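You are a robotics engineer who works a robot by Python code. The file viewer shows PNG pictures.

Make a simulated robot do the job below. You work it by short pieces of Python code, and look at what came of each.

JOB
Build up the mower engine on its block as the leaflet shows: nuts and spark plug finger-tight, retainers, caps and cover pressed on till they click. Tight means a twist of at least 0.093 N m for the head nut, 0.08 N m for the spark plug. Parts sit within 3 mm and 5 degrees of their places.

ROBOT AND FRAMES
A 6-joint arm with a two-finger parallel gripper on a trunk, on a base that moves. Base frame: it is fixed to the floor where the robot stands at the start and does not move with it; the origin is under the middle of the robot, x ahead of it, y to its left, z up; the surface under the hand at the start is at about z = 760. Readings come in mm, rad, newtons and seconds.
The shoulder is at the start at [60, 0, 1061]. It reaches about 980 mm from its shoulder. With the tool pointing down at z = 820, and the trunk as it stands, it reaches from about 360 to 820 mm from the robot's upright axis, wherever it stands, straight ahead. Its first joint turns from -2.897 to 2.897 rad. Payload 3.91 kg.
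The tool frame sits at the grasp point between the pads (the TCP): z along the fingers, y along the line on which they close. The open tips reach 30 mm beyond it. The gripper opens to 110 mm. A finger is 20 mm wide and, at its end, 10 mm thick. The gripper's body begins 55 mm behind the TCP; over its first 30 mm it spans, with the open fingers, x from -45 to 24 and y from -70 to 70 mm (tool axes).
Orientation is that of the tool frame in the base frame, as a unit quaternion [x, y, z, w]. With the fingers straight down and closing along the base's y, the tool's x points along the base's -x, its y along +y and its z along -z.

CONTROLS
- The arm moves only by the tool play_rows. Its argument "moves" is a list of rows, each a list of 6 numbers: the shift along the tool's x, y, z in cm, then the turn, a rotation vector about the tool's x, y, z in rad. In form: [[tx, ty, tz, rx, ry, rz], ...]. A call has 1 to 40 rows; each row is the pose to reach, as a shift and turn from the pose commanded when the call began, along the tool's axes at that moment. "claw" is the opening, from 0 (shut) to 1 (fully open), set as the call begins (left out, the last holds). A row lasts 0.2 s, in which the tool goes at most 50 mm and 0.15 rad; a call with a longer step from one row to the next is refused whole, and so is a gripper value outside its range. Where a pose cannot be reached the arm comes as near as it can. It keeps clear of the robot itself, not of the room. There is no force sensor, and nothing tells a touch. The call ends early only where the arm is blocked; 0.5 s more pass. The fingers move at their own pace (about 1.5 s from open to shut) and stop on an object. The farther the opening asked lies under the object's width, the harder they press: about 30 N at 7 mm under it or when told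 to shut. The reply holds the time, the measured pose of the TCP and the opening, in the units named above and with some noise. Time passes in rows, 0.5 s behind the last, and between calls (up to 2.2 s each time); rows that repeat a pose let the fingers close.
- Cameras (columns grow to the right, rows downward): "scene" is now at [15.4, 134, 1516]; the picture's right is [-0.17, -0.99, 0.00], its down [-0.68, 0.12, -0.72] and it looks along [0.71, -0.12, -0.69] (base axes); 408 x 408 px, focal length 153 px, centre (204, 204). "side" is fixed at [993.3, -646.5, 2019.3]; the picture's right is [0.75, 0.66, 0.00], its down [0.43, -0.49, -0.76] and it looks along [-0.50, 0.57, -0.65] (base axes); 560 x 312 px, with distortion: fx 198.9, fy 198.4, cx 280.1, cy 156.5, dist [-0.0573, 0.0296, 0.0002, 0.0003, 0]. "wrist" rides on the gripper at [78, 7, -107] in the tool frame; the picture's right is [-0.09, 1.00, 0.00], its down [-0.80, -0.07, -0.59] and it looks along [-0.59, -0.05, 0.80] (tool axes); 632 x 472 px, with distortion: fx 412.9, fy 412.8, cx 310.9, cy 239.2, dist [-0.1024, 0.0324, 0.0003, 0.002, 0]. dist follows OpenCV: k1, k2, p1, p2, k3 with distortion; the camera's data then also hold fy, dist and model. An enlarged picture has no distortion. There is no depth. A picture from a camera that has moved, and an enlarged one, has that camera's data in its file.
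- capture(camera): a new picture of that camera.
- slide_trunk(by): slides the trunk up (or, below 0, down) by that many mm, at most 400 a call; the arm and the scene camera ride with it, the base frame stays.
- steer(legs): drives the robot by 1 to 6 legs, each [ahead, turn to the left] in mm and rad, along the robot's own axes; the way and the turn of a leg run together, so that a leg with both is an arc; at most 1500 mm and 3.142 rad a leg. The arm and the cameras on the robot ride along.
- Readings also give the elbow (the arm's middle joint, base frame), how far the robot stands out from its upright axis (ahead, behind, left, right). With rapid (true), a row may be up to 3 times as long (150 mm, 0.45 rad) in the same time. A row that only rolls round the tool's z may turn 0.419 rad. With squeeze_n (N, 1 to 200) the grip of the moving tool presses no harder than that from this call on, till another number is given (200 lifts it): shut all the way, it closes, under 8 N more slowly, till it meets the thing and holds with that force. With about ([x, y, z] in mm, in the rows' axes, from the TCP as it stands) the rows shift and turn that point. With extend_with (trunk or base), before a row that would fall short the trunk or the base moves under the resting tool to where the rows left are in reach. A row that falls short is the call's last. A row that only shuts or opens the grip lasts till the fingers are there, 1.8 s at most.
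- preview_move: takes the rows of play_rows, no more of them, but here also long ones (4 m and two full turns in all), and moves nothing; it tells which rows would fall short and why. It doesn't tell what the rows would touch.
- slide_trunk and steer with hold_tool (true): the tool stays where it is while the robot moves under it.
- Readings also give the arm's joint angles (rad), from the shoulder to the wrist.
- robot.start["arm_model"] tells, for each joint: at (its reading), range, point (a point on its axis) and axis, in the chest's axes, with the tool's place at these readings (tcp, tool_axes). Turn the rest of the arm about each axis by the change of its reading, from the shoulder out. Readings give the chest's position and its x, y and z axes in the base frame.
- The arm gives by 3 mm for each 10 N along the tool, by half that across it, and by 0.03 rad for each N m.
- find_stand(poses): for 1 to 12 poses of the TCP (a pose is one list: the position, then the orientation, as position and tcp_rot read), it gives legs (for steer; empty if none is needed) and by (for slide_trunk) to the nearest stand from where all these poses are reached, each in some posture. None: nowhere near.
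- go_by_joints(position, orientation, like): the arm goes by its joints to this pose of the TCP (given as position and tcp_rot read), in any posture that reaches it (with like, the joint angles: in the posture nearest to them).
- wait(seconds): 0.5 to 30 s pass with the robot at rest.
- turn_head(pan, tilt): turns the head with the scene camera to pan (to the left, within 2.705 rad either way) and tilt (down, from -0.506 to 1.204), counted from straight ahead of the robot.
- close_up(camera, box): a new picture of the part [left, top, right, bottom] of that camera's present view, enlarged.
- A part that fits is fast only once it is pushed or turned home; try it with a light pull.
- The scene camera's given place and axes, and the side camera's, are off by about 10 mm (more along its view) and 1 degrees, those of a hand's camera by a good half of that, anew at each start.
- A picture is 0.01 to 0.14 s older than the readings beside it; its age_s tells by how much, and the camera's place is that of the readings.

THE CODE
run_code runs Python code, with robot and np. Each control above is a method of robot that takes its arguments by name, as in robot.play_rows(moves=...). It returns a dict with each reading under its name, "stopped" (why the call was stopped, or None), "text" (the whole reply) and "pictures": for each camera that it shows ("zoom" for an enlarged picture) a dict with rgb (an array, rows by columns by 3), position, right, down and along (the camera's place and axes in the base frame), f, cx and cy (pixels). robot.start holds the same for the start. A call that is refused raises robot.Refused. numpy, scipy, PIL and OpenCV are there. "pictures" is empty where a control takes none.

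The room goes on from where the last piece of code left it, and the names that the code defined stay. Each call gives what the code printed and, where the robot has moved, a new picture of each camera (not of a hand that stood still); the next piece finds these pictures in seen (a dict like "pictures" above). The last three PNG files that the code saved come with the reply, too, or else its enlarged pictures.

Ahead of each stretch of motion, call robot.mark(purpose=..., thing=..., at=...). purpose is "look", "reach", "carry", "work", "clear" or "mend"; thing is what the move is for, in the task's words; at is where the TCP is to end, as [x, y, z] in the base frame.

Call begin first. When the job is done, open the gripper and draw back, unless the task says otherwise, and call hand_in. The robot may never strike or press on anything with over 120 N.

Request:
begin()

```text
The code runs in /workdir/runs/start0.
time_s: 0.0
position: [365.3, -315.9, 1188.2]
tcp_rot: [0.001, 1.0, -0.001, 0.0]
width: 110.2
joint angles: [0.803, 0.087, 0.0, 1.754, 0.0, 1.3, -0.803]
elbow: [111.8, -51.8, 1456.1]
trunk travel left (down, up): [-486.0, 124.0]
robot x, y, heading: [2.4, 0.7, 0.0]
stands out: [420.0, 260.0, 263.0, 386.0]
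chest position: [0.5, -0.9, 1061.5]
chest axes: [[1.0, 0.0, 0.0], [0.0, 1.0, 0.0], [0.0, 0.0, 1.0]]
head pan, tilt: [-0.173, 0.763]
at 0 s; pictures: scene, wrist, side
```

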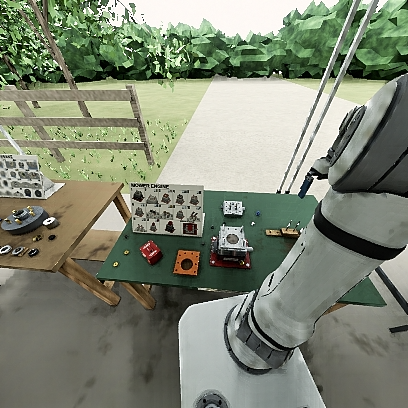

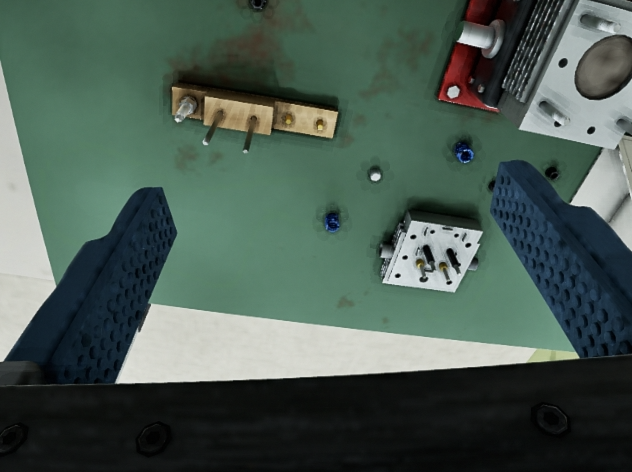

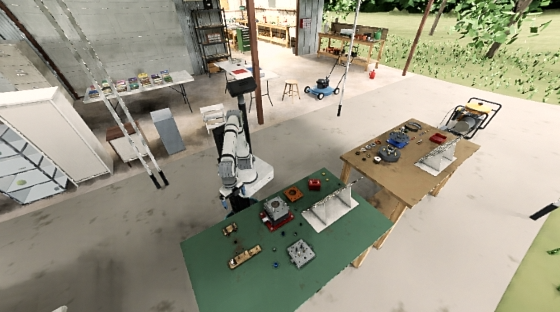

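```python
import numpy as np, cv2
from PIL import Image
print(robot.start.keys())
print(robot.start['arm_model'])
for k,p in robot.start['pictures'].items():
    print(k,{a:(b if a!='rgb' else b.shape) for a,b in p.items()})
r=robot.close_up(camera='scene',box=[128,180,208,240])
print(r['text'])
z=r['pictures']['zoom']
print({a:(b if a!='rgb' else b.shape) for a,b in z.items()})
Image.fromarray(z['rgb']).save('leaf.png')
r=robot.close_up(camera='scene',box=[100,180,220,290])
Image.fromarray(r['pictures']['zoom']['rgb']).save('l.png')
r=robot.close_up(camera='scene',box=[200,180,320,290])
Image.fromarray(r['pictures']['zoom']['rgb']).save('r.png')
```

```text
dict_keys(['stopped', 'text', 'time_s', 'position', 'tcp_rot', 'width', 'joint angles', 'elbow', 'trunk travel left (down, up)', 'robot x, y, heading', 'stands out', 'chest position', 'chest axes', 'head pan, tilt', 'pictures', 'arm_model'])
{'at': [0.8032, 0.08692, 0.0, 1.7544, 0.0, 1.30027, -0.8032], 'range': [[-2.86234, 2.86234], [-1.46608, 2.05949], [0.0, 0.0], [0.03491, 2.56563], [-2.86234, 2.86234], [-2.00713, 2.00713], [-3.00197, 3.00197]], 'point': [[60.0, 0.0, -159.9], [60.0, 0.0, 0.1], [67.2, -7.5, 119.6], [110.2, -52.1, 395.3], [196.5, -141.5, 400.1], [364.8, -315.9, 332.8], [364.8, -315.9, 262.8]], 'axis': [[0.0, 0.0, -1.0], [0.7196, 0.6944, 0.0], [0.0, 0.0, 0.0], [0.7196, 0.6944, 0.0], [0.6691, -0.6934, -0.2673], [0.7196, 0.6944, -0.0001], [-0.0001, 0.0, -1.0]], 'slides': [False, False, False, False, False, False, False], 'tcp': [364.8, -315.9, 127.8], 'tool_axes': [[-1.0, 0.0, 0.0001], [0.0, 1.0, 0.0], [-0.0001, 0.0, -1.0]]}
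scene {'position': array([  15.4,  134. , 1516. ]), 'right': array([-0.1719, -0.9851,  0.    ]), 'down': array([-0.6804,  0.1187, -0.7232]), 'along': array([ 0.7124, -0.1243, -0.6906]), 'f': 152.6, 'cx': 204.0, 'cy': 204.0, 'age_s': 0.106, 'rgb': (408, 408, 3)}
wrist {'position': array([ 286. , -309.5, 1295.2]), 'right': array([8.780e-02, 9.961e-01, 1.000e-04]), 'down': array([ 0.8011, -0.0707,  0.5944]), 'along': array([ 0.5922, -0.0522, -0.8042]), 'f': 412.9, 'cx': 310.9, 'cy': 239.2, 'fy': 412.8, 'dist': array([-0.1024,  0.0324,  0.0003,  0.002 ,  0.    ]), 'model': 'radial', 'age_s': 0.129, 'rgb': (472, 632, 3)}
side {'position': array([ 993.3, -646.5, 2019.3]), 'right': array([0.751 , 0.6603, 0.    ]), 'down': array([ 0.4268, -0.4854, -0.7631]), 'along': array([-0.5038,  0.5731, -0.6463]), 'f': 198.9, 'cx': 280.1, 'cy': 156.5, 'fy': 198.4, 'dist': array([-0.0573,  0.0296,  0.0002,  0.0003,  0.    ]), 'model': 'radial', 'age_s': 0.114, 'rgb': (312, 560, 3)}
5.10 times; it has an f, cx and cy of its own
{'position': array([  15.4,  134. , 1516. ]), 'right': array([-0.1719, -0.9851,  0.    ]), 'down': array([-0.6804,  0.1187, -0.7232]), 'along': array([ 0.7124, -0.1243, -0.6906]), 'f': 778.1, 'cx': 387.6, 'cy': 173.4, 'age_s': 0.106, 'rgb': (408, 408, 3)}
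at 0 s; pictures: leaf.png, l.png, r.png
```

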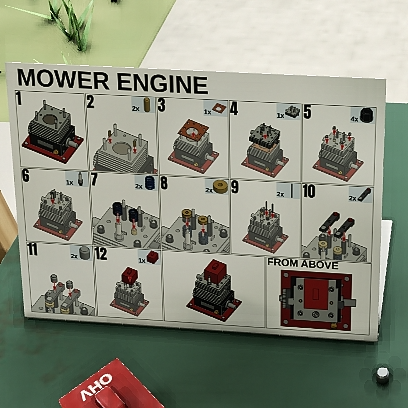

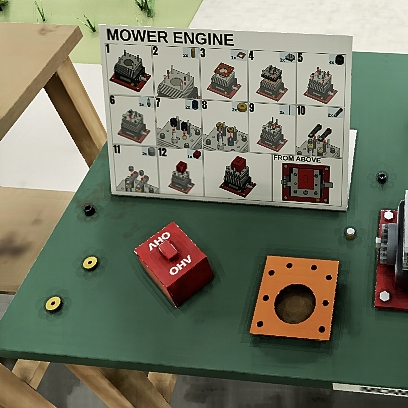

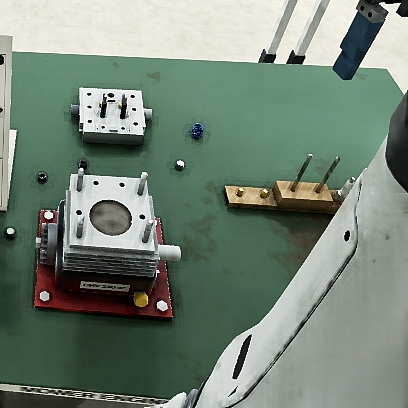

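```python
def zoom(cam,box,name=None,scale=1):
    r=robot.close_up(camera=cam,box=[float(b) for b in box])
    z=r['pictures']['zoom']
    if name:
        im=Image.fromarray(z['rgb'])
        if scale!=1: im=im.resize((int(im.width*scale),int(im.height*scale)),Image.LANCZOS)
        im.save(name)
    return z
z=zoom('scene',[128,192,168,232],'a.png',2.5)
z=zoom('scene',[165,192,205,232],'b.png',2.5)
z=zoom('scene',[150,212,206,240],'c.png',2.5)
```

```text
at 0 s; pictures: a.png, b.png, c.png
```

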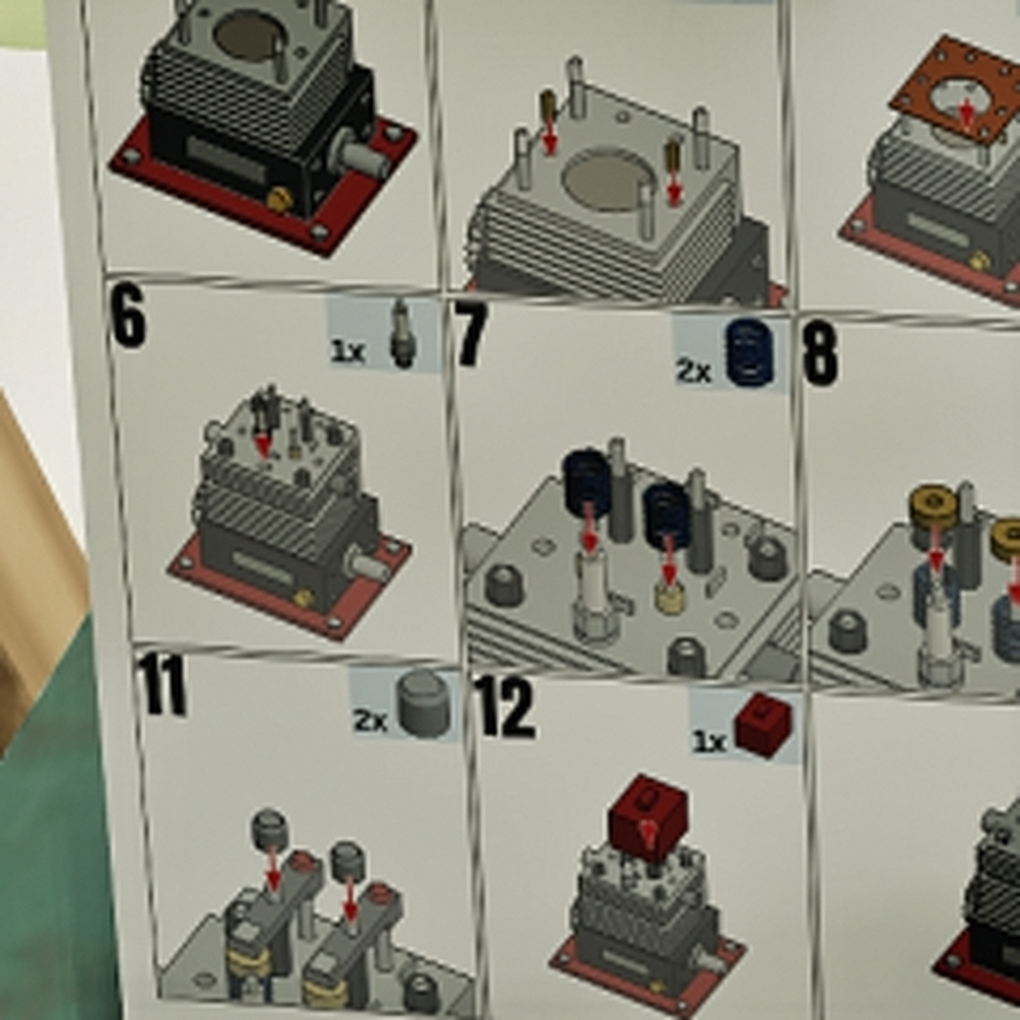

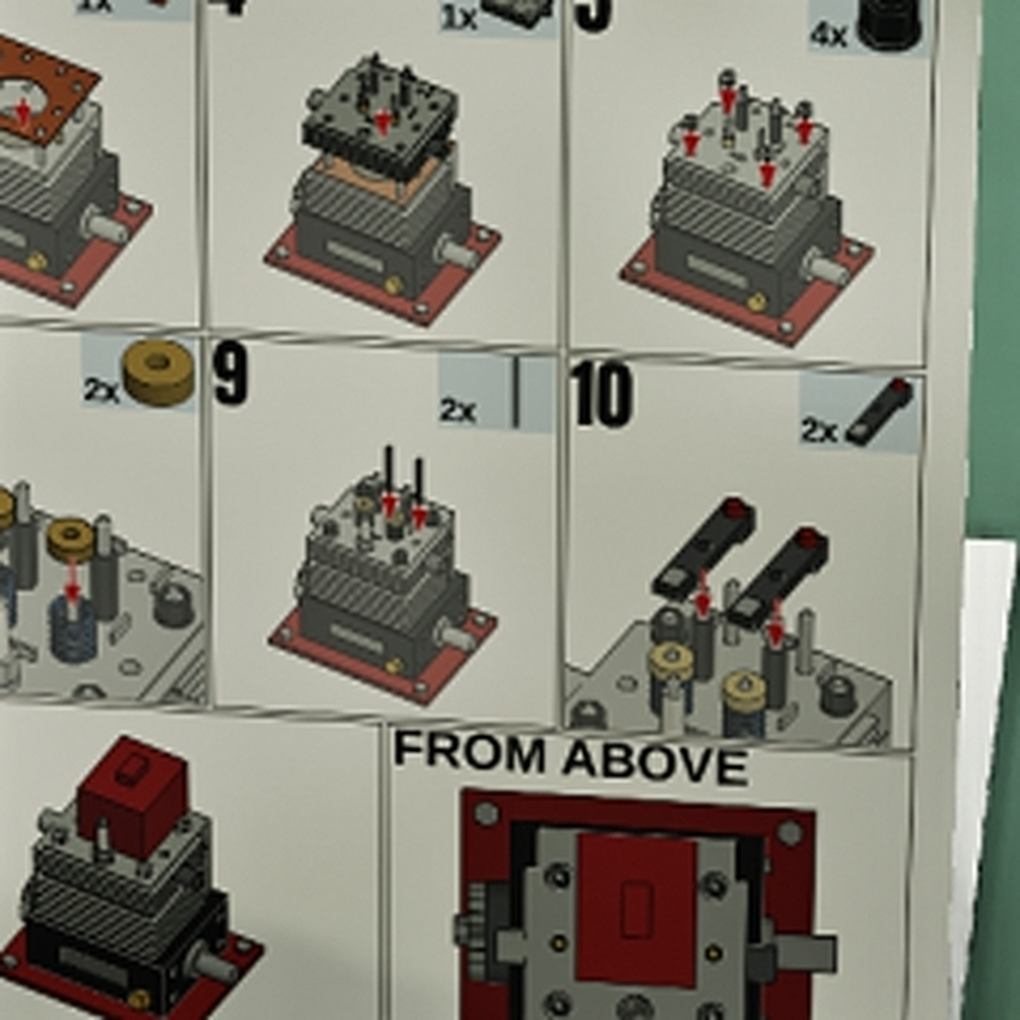

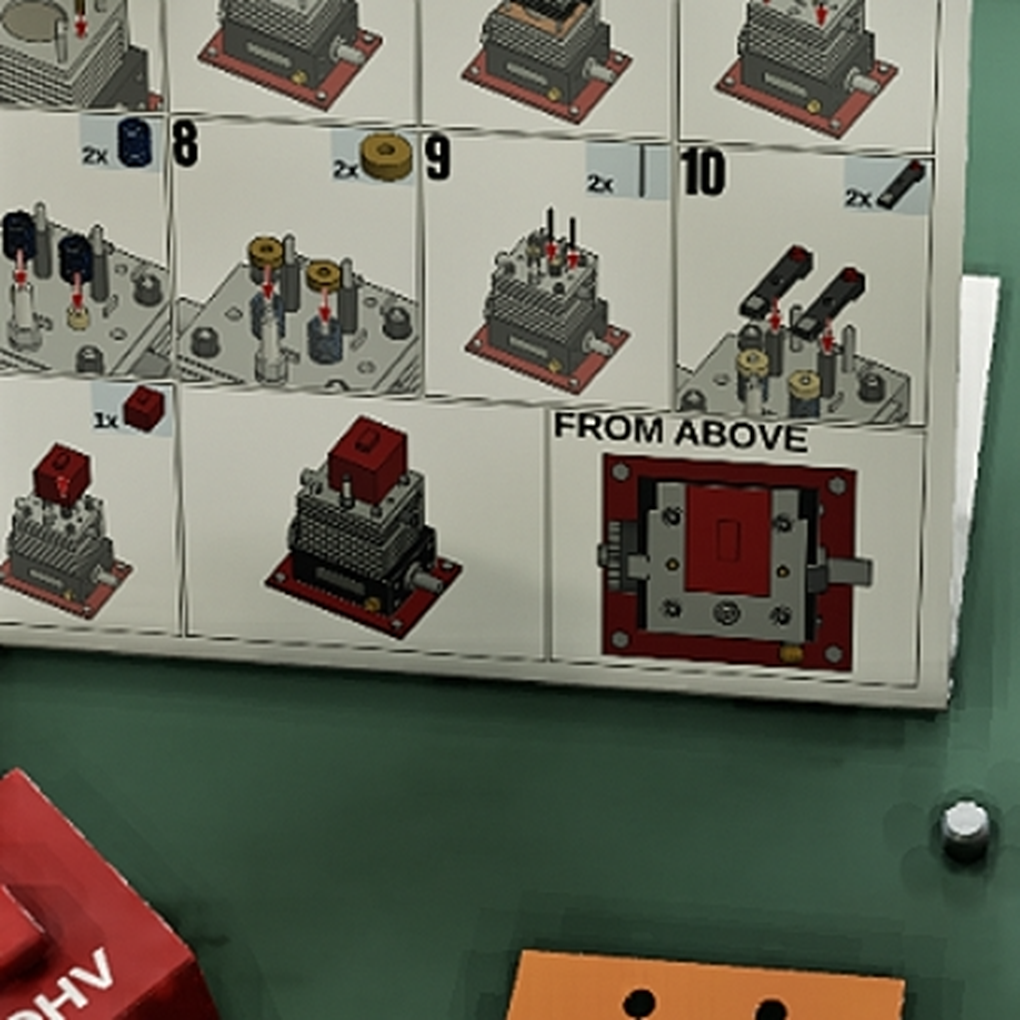

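```python
z=zoom('scene',[138,182,206,216],'a.png',2.5)
z=zoom('wrist',[150,50,360,200],'b.png',1.6)
z=zoom('wrist',[300,120,580,320],'c.png',1.6)
```

```text
at 0 s; pictures: a.png, b.png, c.png
```

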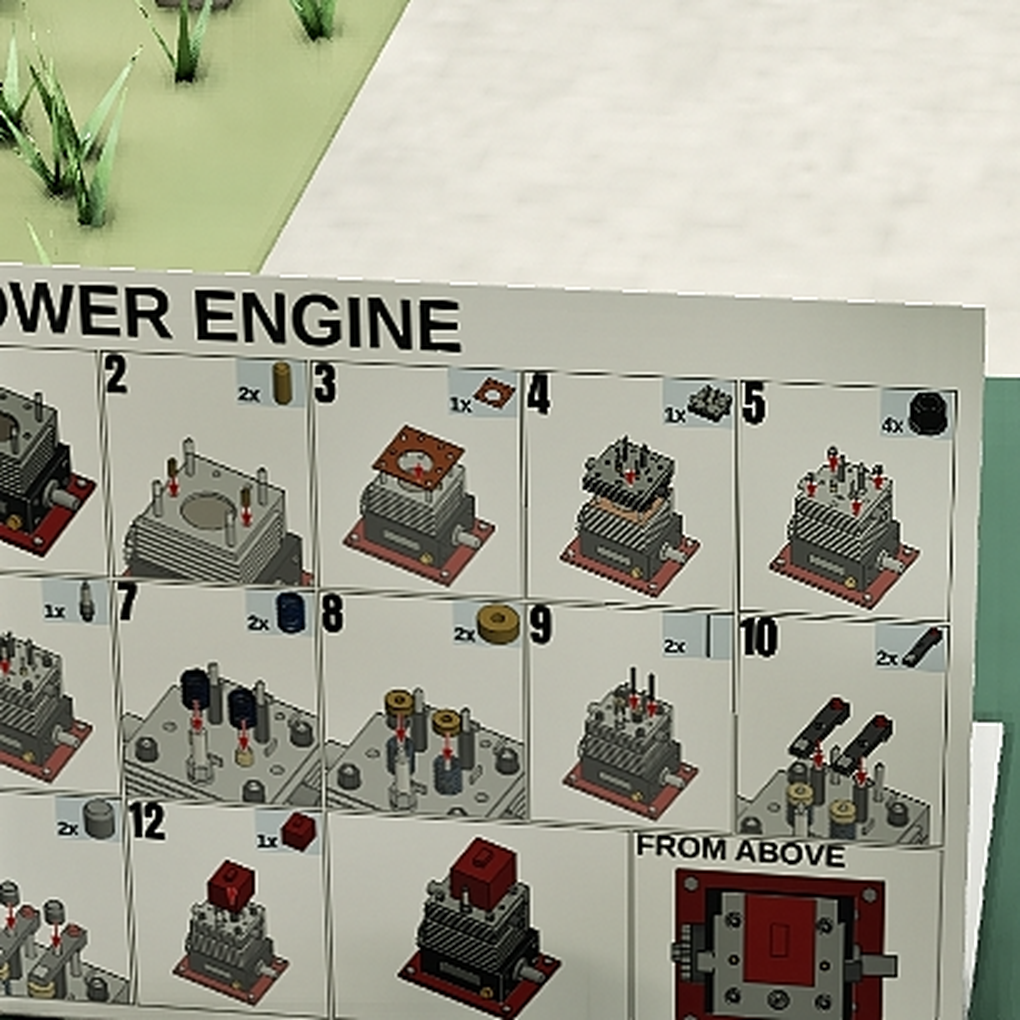

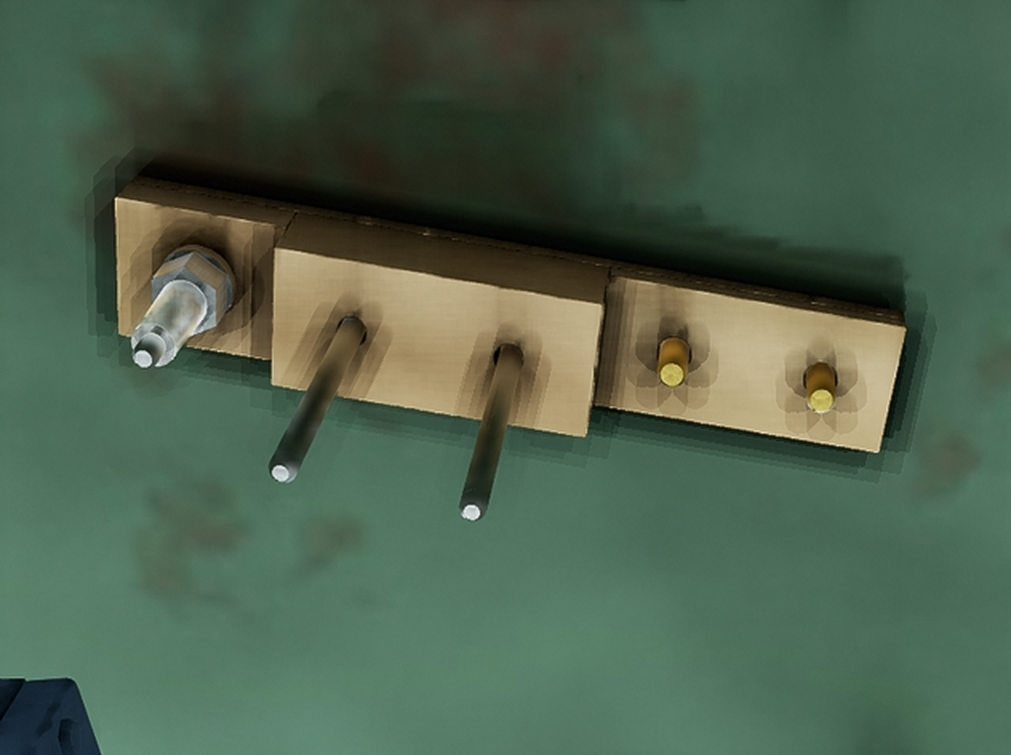

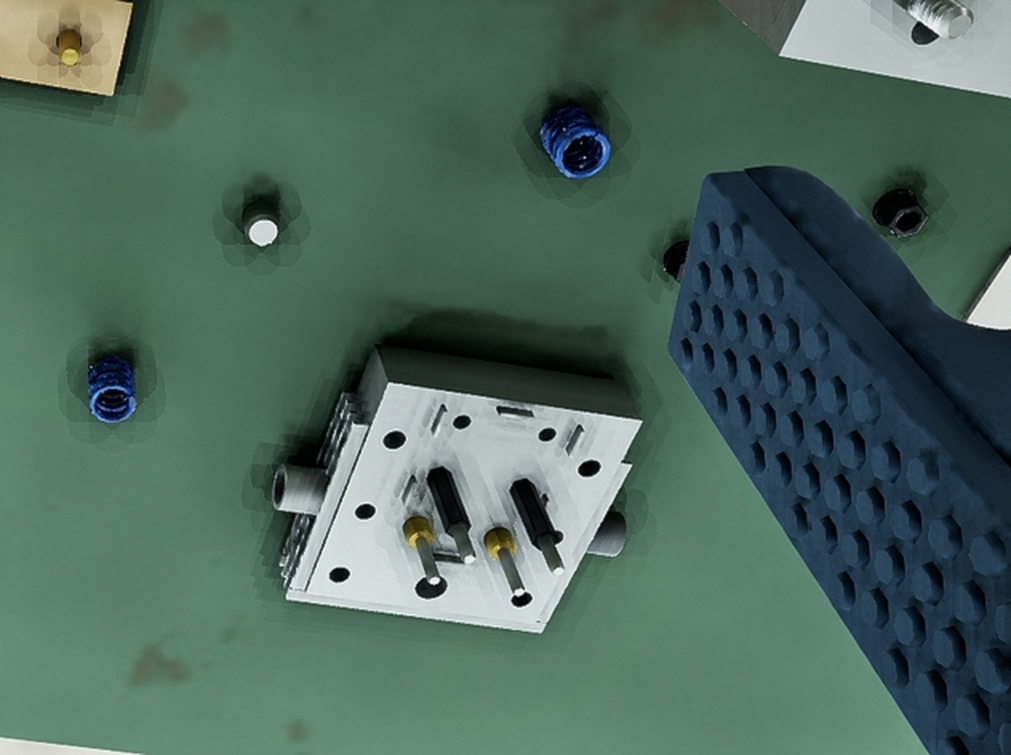

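```python
z=zoom('side',[205,165,365,285],'a.png',2)
z=zoom('wrist',[420,0,632,190],'b.png',1.6)
z=zoom('scene',[205,210,273,278],'c.png',2.5)
```

```text
at 0 s; pictures: a.png, b.png, c.png
```

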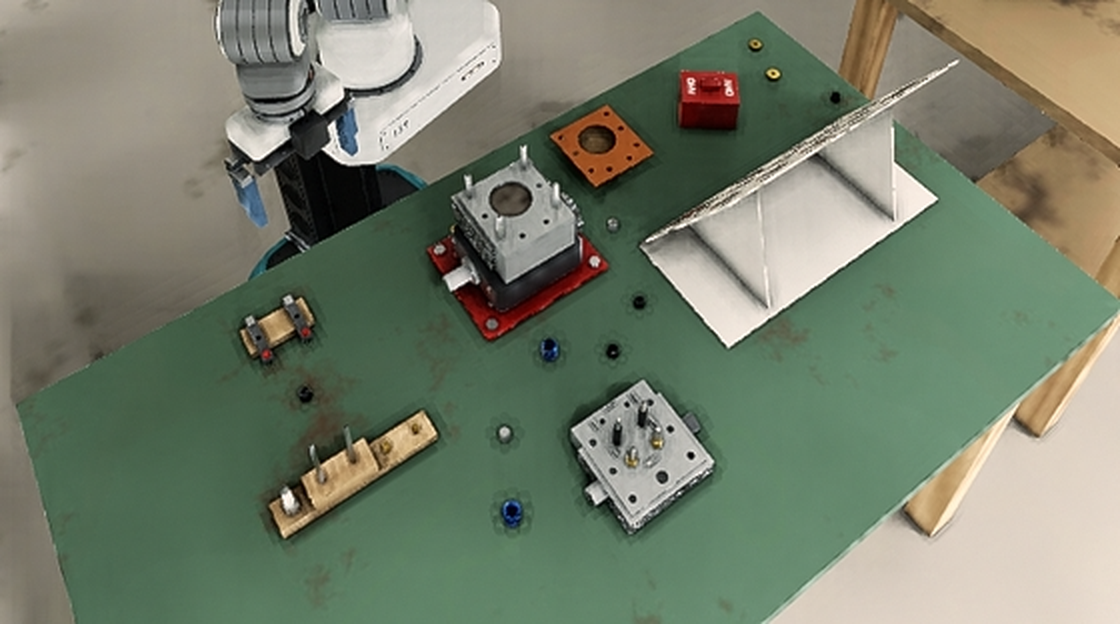

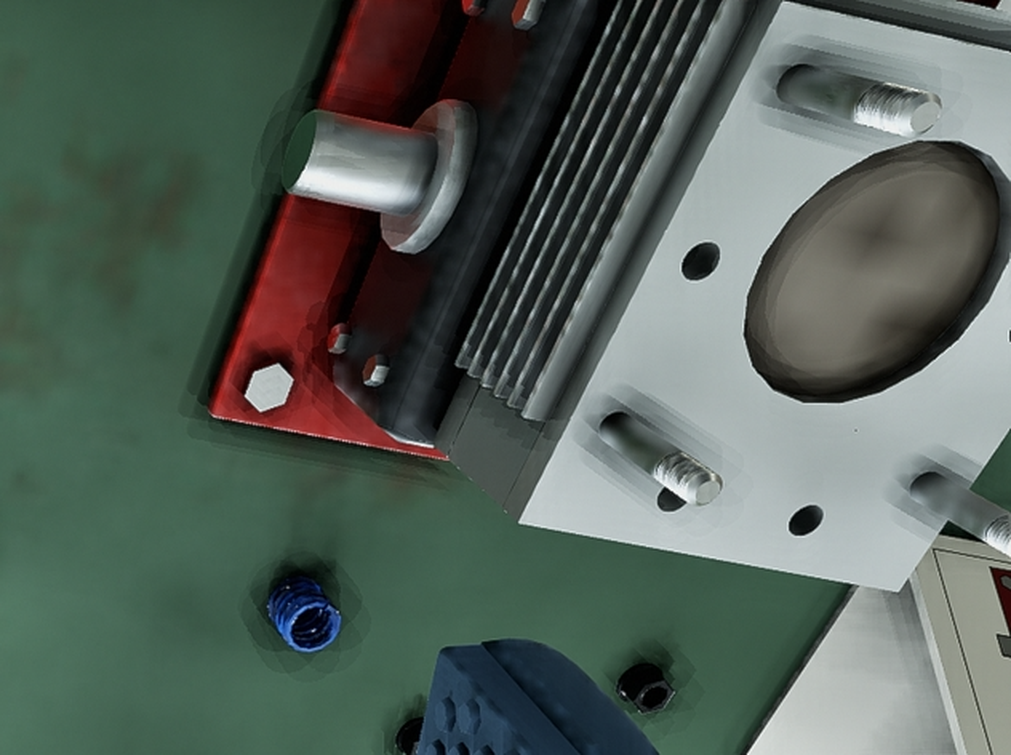

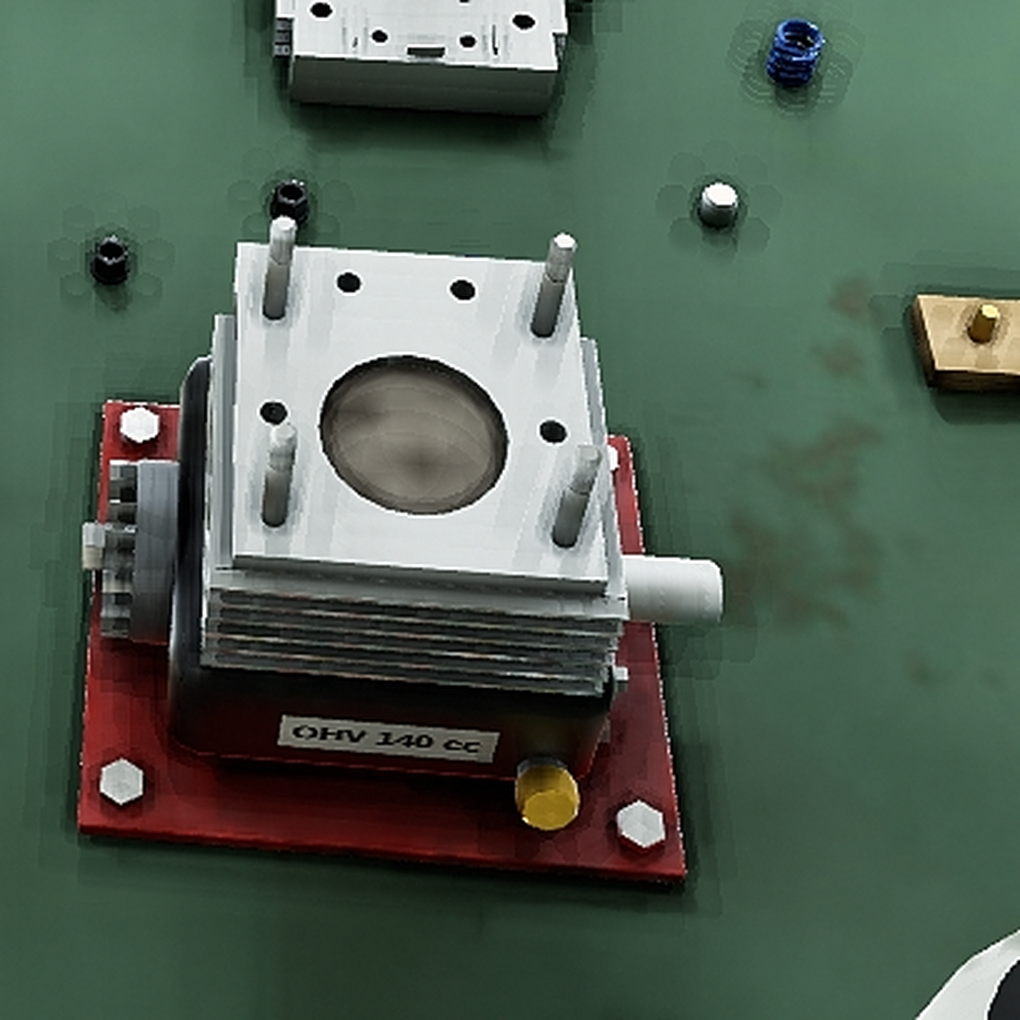

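```python
for i in range(6):
    r=robot.capture(camera='wrist')
    p=r['pictures']['wrist']
    print([k for k in r.keys()] if i==0 else '', r.get('time_s'), r.get('position'), r.get('tcp_rot'), p['position'],p['right'],p['along'])
print(r['text'])
import os
print(os.listdir('.'))
help(robot.play_rows)
print([m for m in dir(robot) if not m.startswith('_')])
```

```text
['stopped', 'text', 'taken', 'pictures'] None None None [ 286.  -309.5 1295.2] [8.780e-02 9.961e-01 1.000e-04] [ 0.5922 -0.0522 -0.8042]
 None None None [ 286.  -309.5 1295.2] [8.780e-02 9.961e-01 1.000e-04] [ 0.5922 -0.0522 -0.8042]
 None None None [ 286.  -309.5 1295.2] [8.780e-02 9.961e-01 1.000e-04] [ 0.5922 -0.0522 -0.8042]
 None None None [ 286.  -309.5 1295.2] [8.780e-02 9.961e-01 1.000e-04] [ 0.5922 -0.0522 -0.8042]
 None None None [ 286.  -309.5 1295.2] [8.780e-02 9.961e-01 1.000e-04] [ 0.5922 -0.0522 -0.8042]
 None None None [ 286.  -309.5 1295.2] [8.780e-02 9.961e-01 1.000e-04] [ 0.5922 -0.0522 -0.8042]
taken
['now.json', '.link', 'r.png', 'leaf.png', '.new', 'a.png', '.mark', 'c.png', '.shown', 'l.png', 'printed.txt', 'pics', 'b.png']
Help on function call in module __main__:

call(**given)

['Refused', 'start']
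at 0 s; pictures: none, as the robot has not moved
```

```python
from scipy.spatial.transform import Rotation as Rot
from scipy.optimize import least_squares
from PIL import ImageDraw
np.set_printoptions(precision=2,suppress=True,linewidth=160)
VIEWS={}   # id -> dict(cam,pos,R)
Z={}       # zoom name -> dict
def camR(p):
    R=np.array([p['right'],p['down'],p['along']],float).T
    u,s,vt=np.linalg.svd(R); return u@vt
EPOCH=[0]
def shot(name,cam,box,scale=1.0,save=True):
    z=robot.close_up(camera=cam,box=[float(b) for b in box])['pictures']['zoom']
    vid=(cam,EPOCH[0] if cam!='side' else 0)
    if vid not in VIEWS: VIEWS[vid]=dict(cam=cam,pos=np.array(z['position'],float),R=camR(z))
    Z[name]=dict(vid=vid,rgb=z['rgb'],f=z['f'],fy=z.get('fy',z['f']),cx=z['cx'],cy=z['cy'],scale=scale)
    if save: show(name)
    return Z[name]
def show(name,marks=None,out=None,gamma=1.0):
    z=Z[name]; s=z['scale']
    a=z['rgb']
    if gamma!=1: a=(255*(a/255.)**gamma).astype(np.uint8)
    im=Image.fromarray(a)
    if s!=1: im=im.resize((int(round(im.width*s)),int(round(im.height*s))),Image.BICUBIC)
    if marks:
        d=ImageDraw.Draw(im)
        for k,(u,v) in marks.items():
            d.line([u-5,v,u+5,v],fill=(255,0,255)); d.line([u,v-5,u,v+5],fill=(255,0,255)); d.text((u+6,v+3),str(k),fill=(255,0,255))
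    im.save((out or name)+'.png')
z=shot('s_blk','scene',[205,210,273,278],2.5)
z=shot('d_blk','side',[240,182,333,234],2)
z=shot('w_blk','wrist',[490,0,632,160],1.6)
for k in Z: print(k,{a:b for a,b in Z[k].items() if a!='rgb'},Z[k]['rgb'].shape)
```

```text
s_blk {'vid': ('scene', 0), 'f': 915.5, 'fy': 915.5, 'cx': -6.0, 'cy': -36.0, 'scale': 2.5} (408, 408, 3)
d_blk {'vid': ('side', 0), 'f': 1170.9, 'fy': 1170.9, 'cx': 241.9, 'cy': -150.9, 'scale': 2} (312, 560, 3)
w_blk {'vid': ('wrist', 0), 'f': 1104.7, 'fy': 1104.7, 'cx': -303.5, 'cy': 688.6, 'scale': 1.6} (472, 632, 3)
at 0 s; pictures: s_blk.png, d_blk.png, w_blk.png
```

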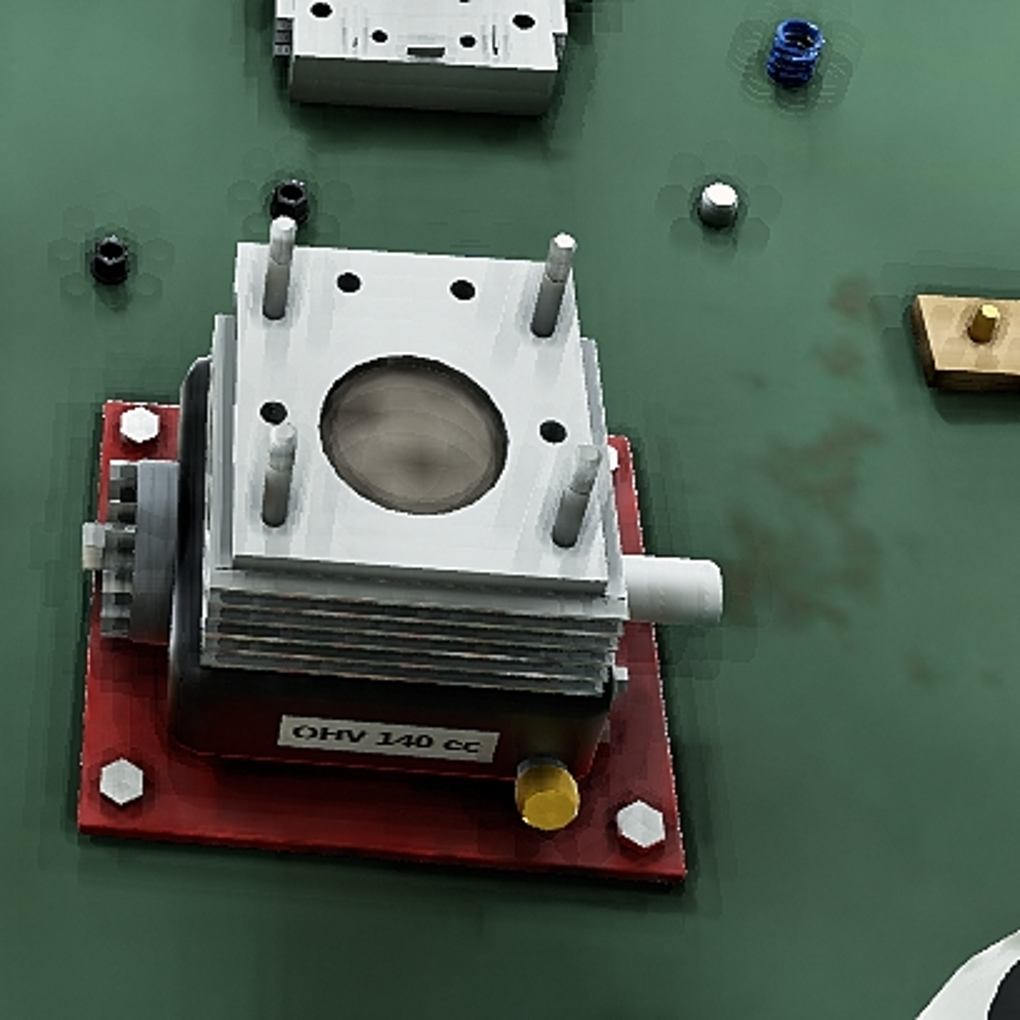

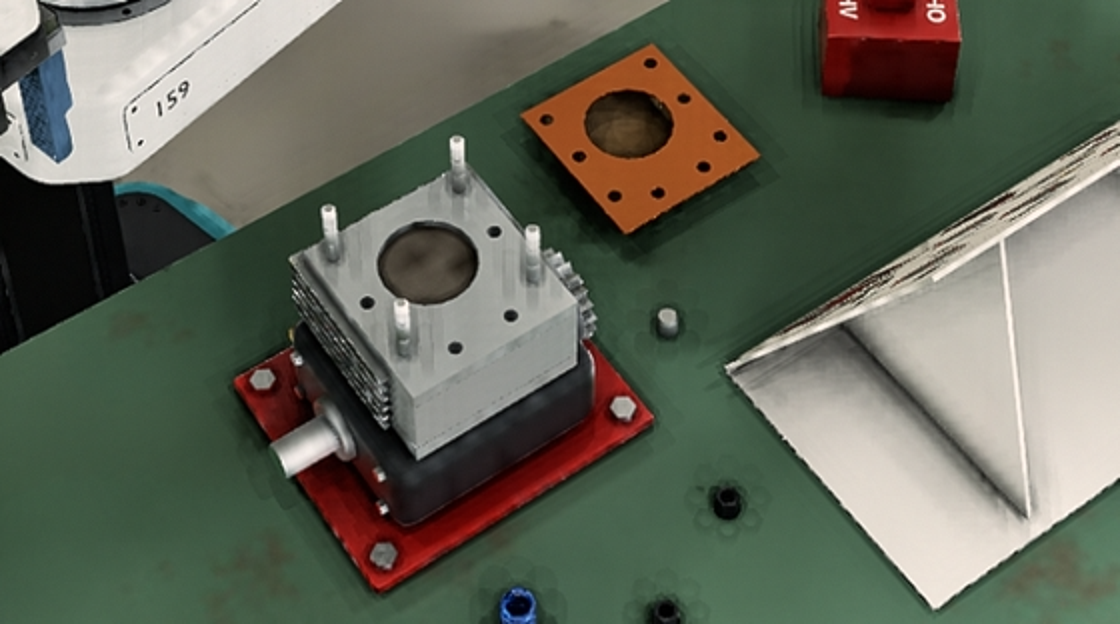

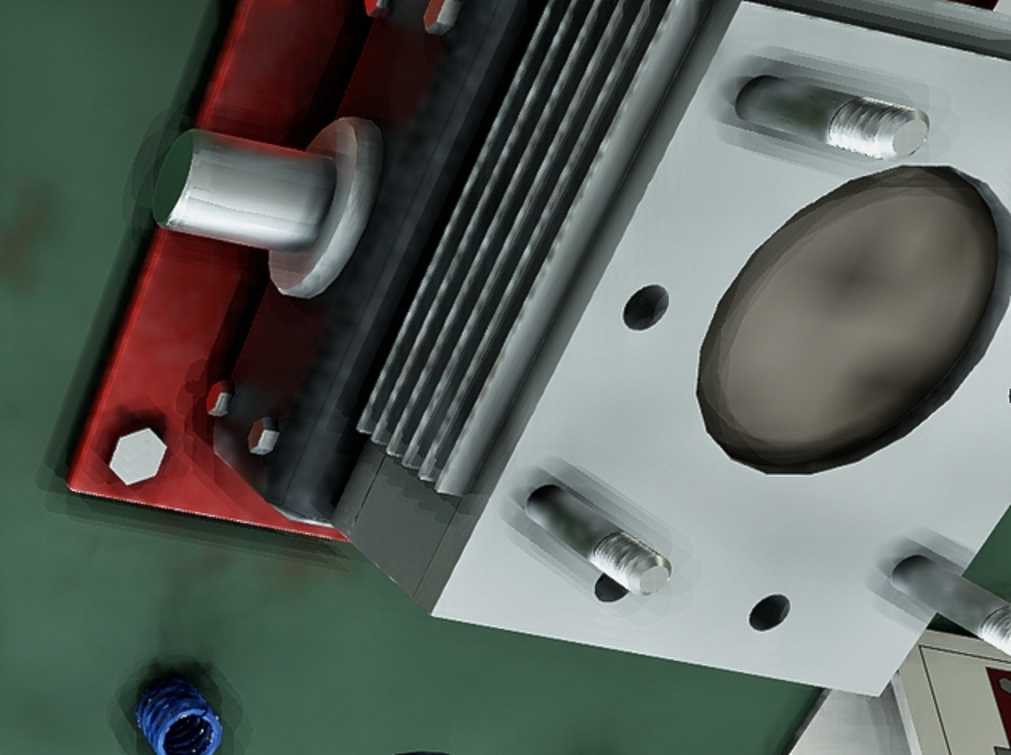

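```python
z=shot('s_head','scene',[215,185,283,253],2.5)
z=shot('d_head','side',[262,228,355,280],2)
z=shot('w_head','wrist',[372,200,488,300],1.6)
```

```text
at 0 s; pictures: s_head.png, d_head.png, w_head.png
```

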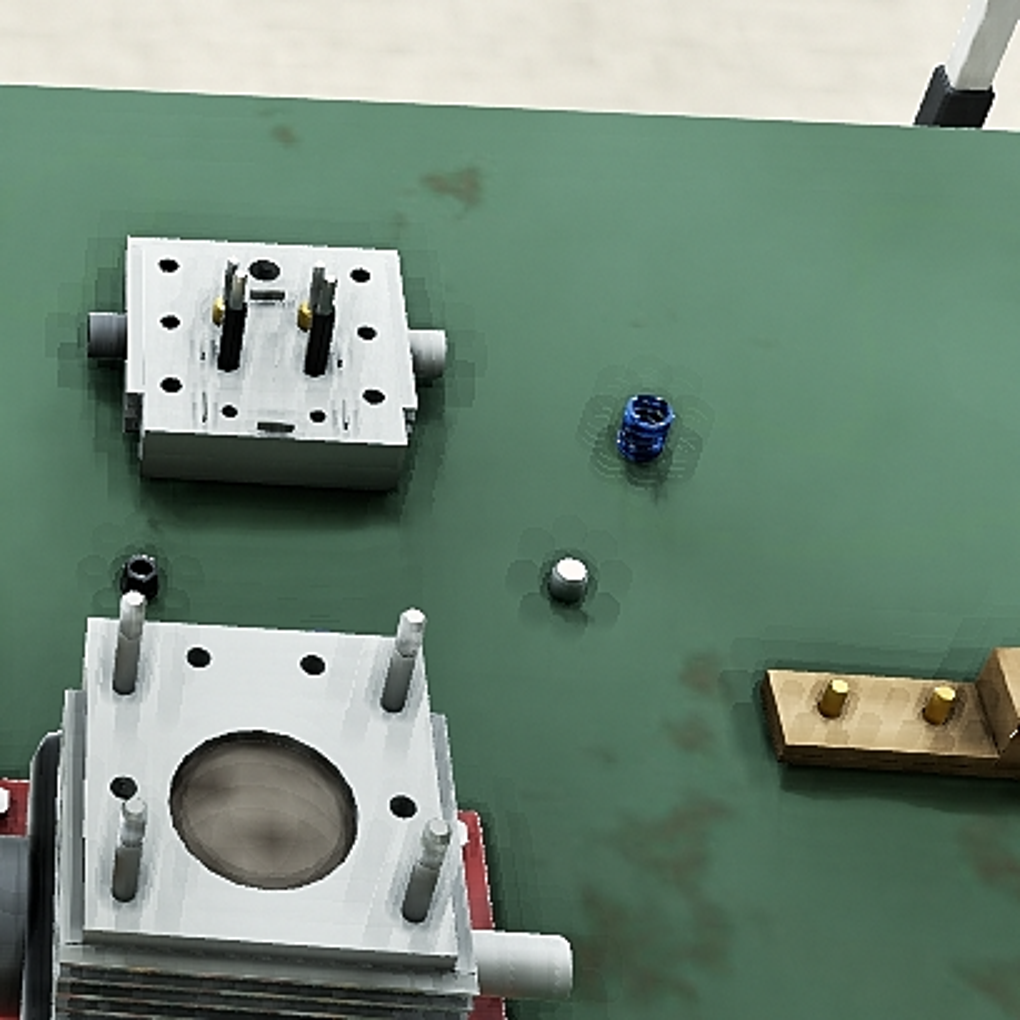

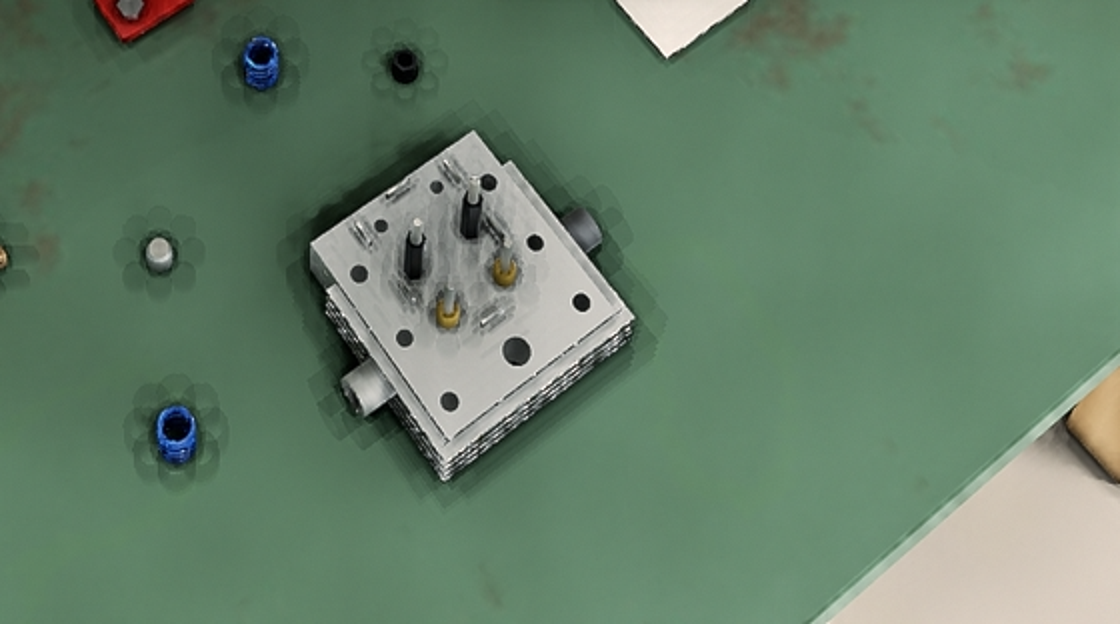

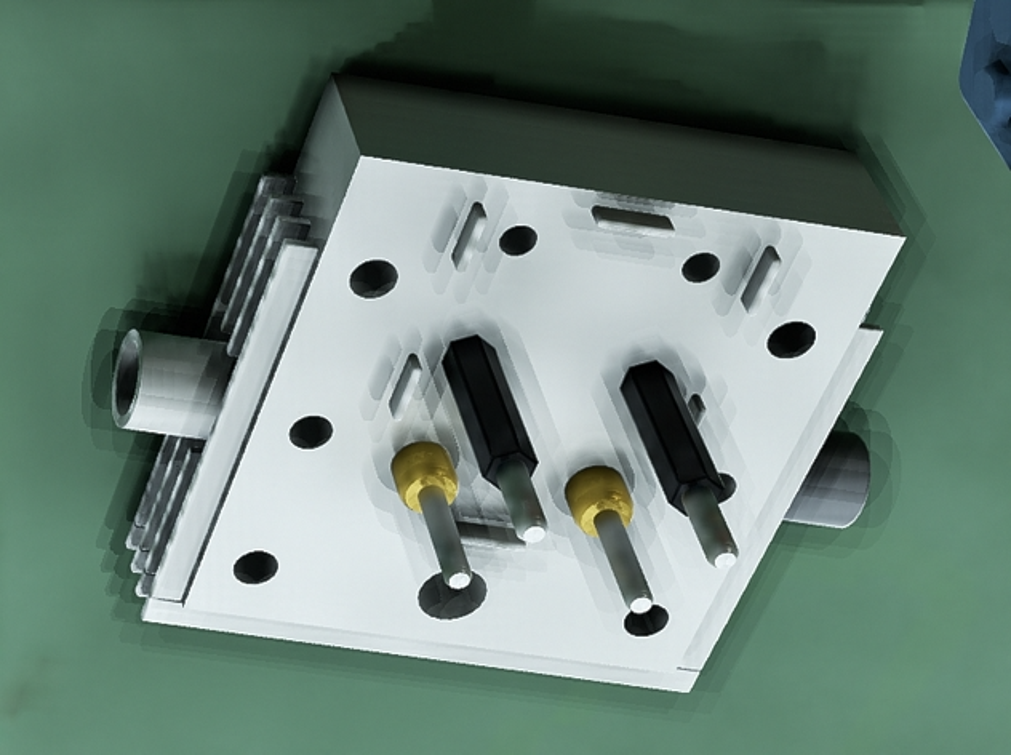

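```python
z=shot('s_rack','scene',[250,195,318,263],2.5)
z=shot('d_rack','side',[205,212,298,272],2)
z=shot('w_rack','wrist',[160,70,350,170],1.6)
```

```text
at 0 s; pictures: s_rack.png, d_rack.png, w_rack.png
```

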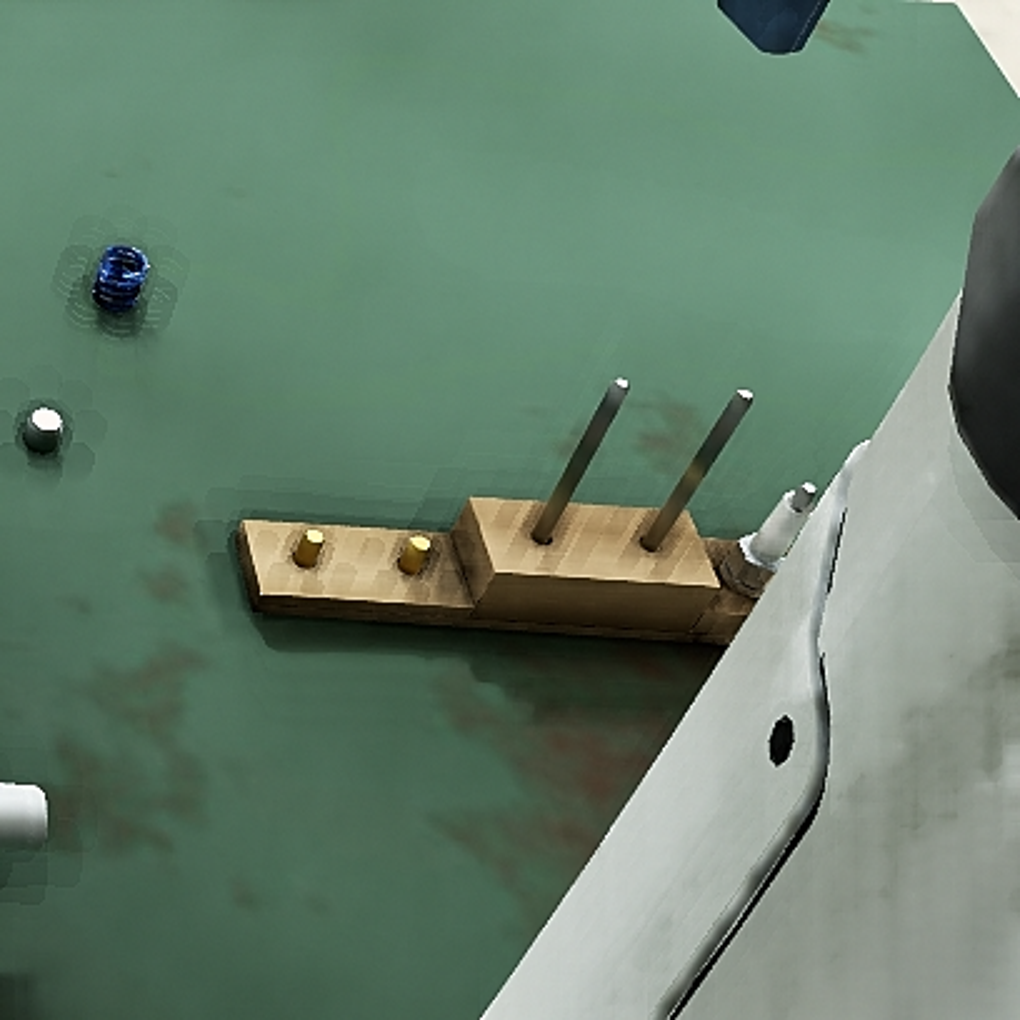

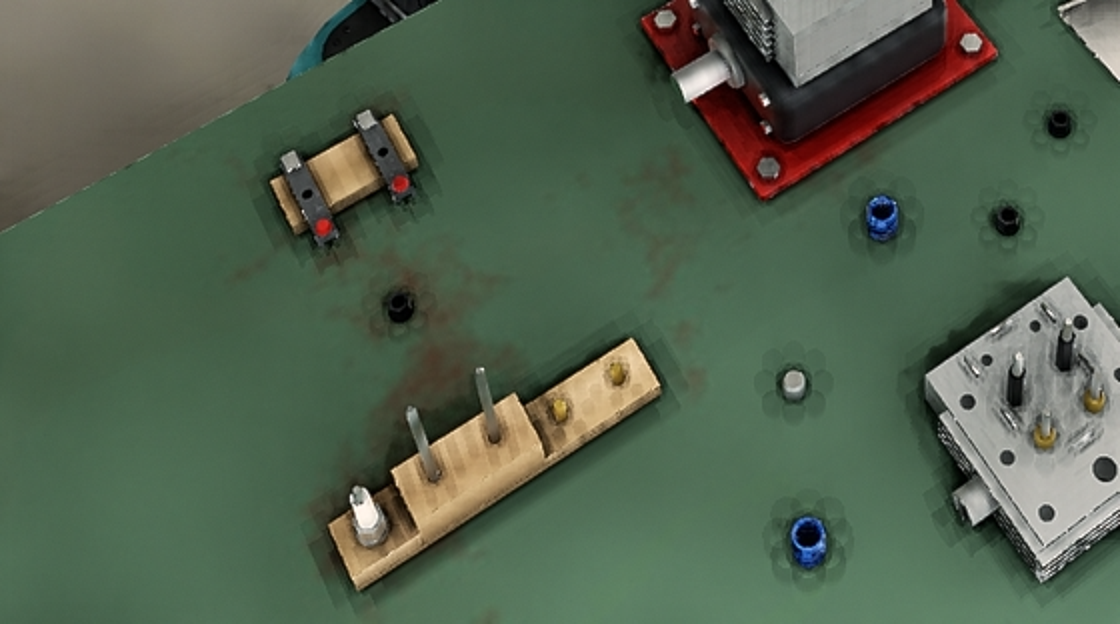

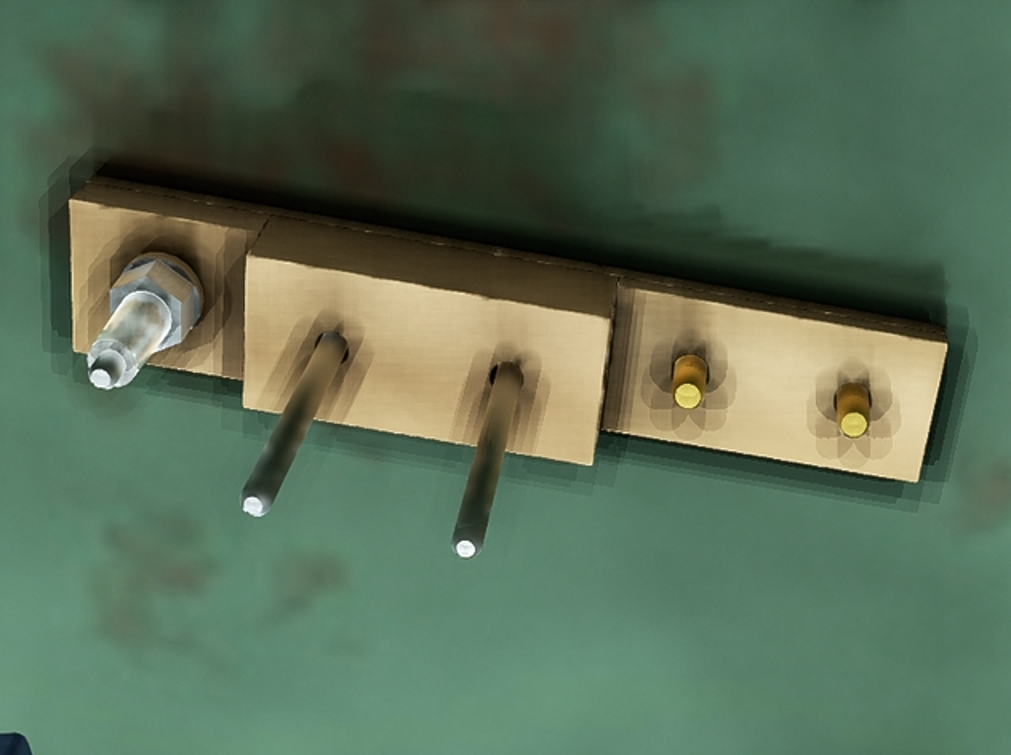

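```python
z=shot('s_gas','scene',[152,222,220,290],2.5)
z=shot('s_cov','scene',[104,220,172,288],2.5)
z=shot('d_cov','side',[275,165,368,217],2)
```

```text
at 0 s; pictures: s_gas.png, s_cov.png, d_cov.png
```

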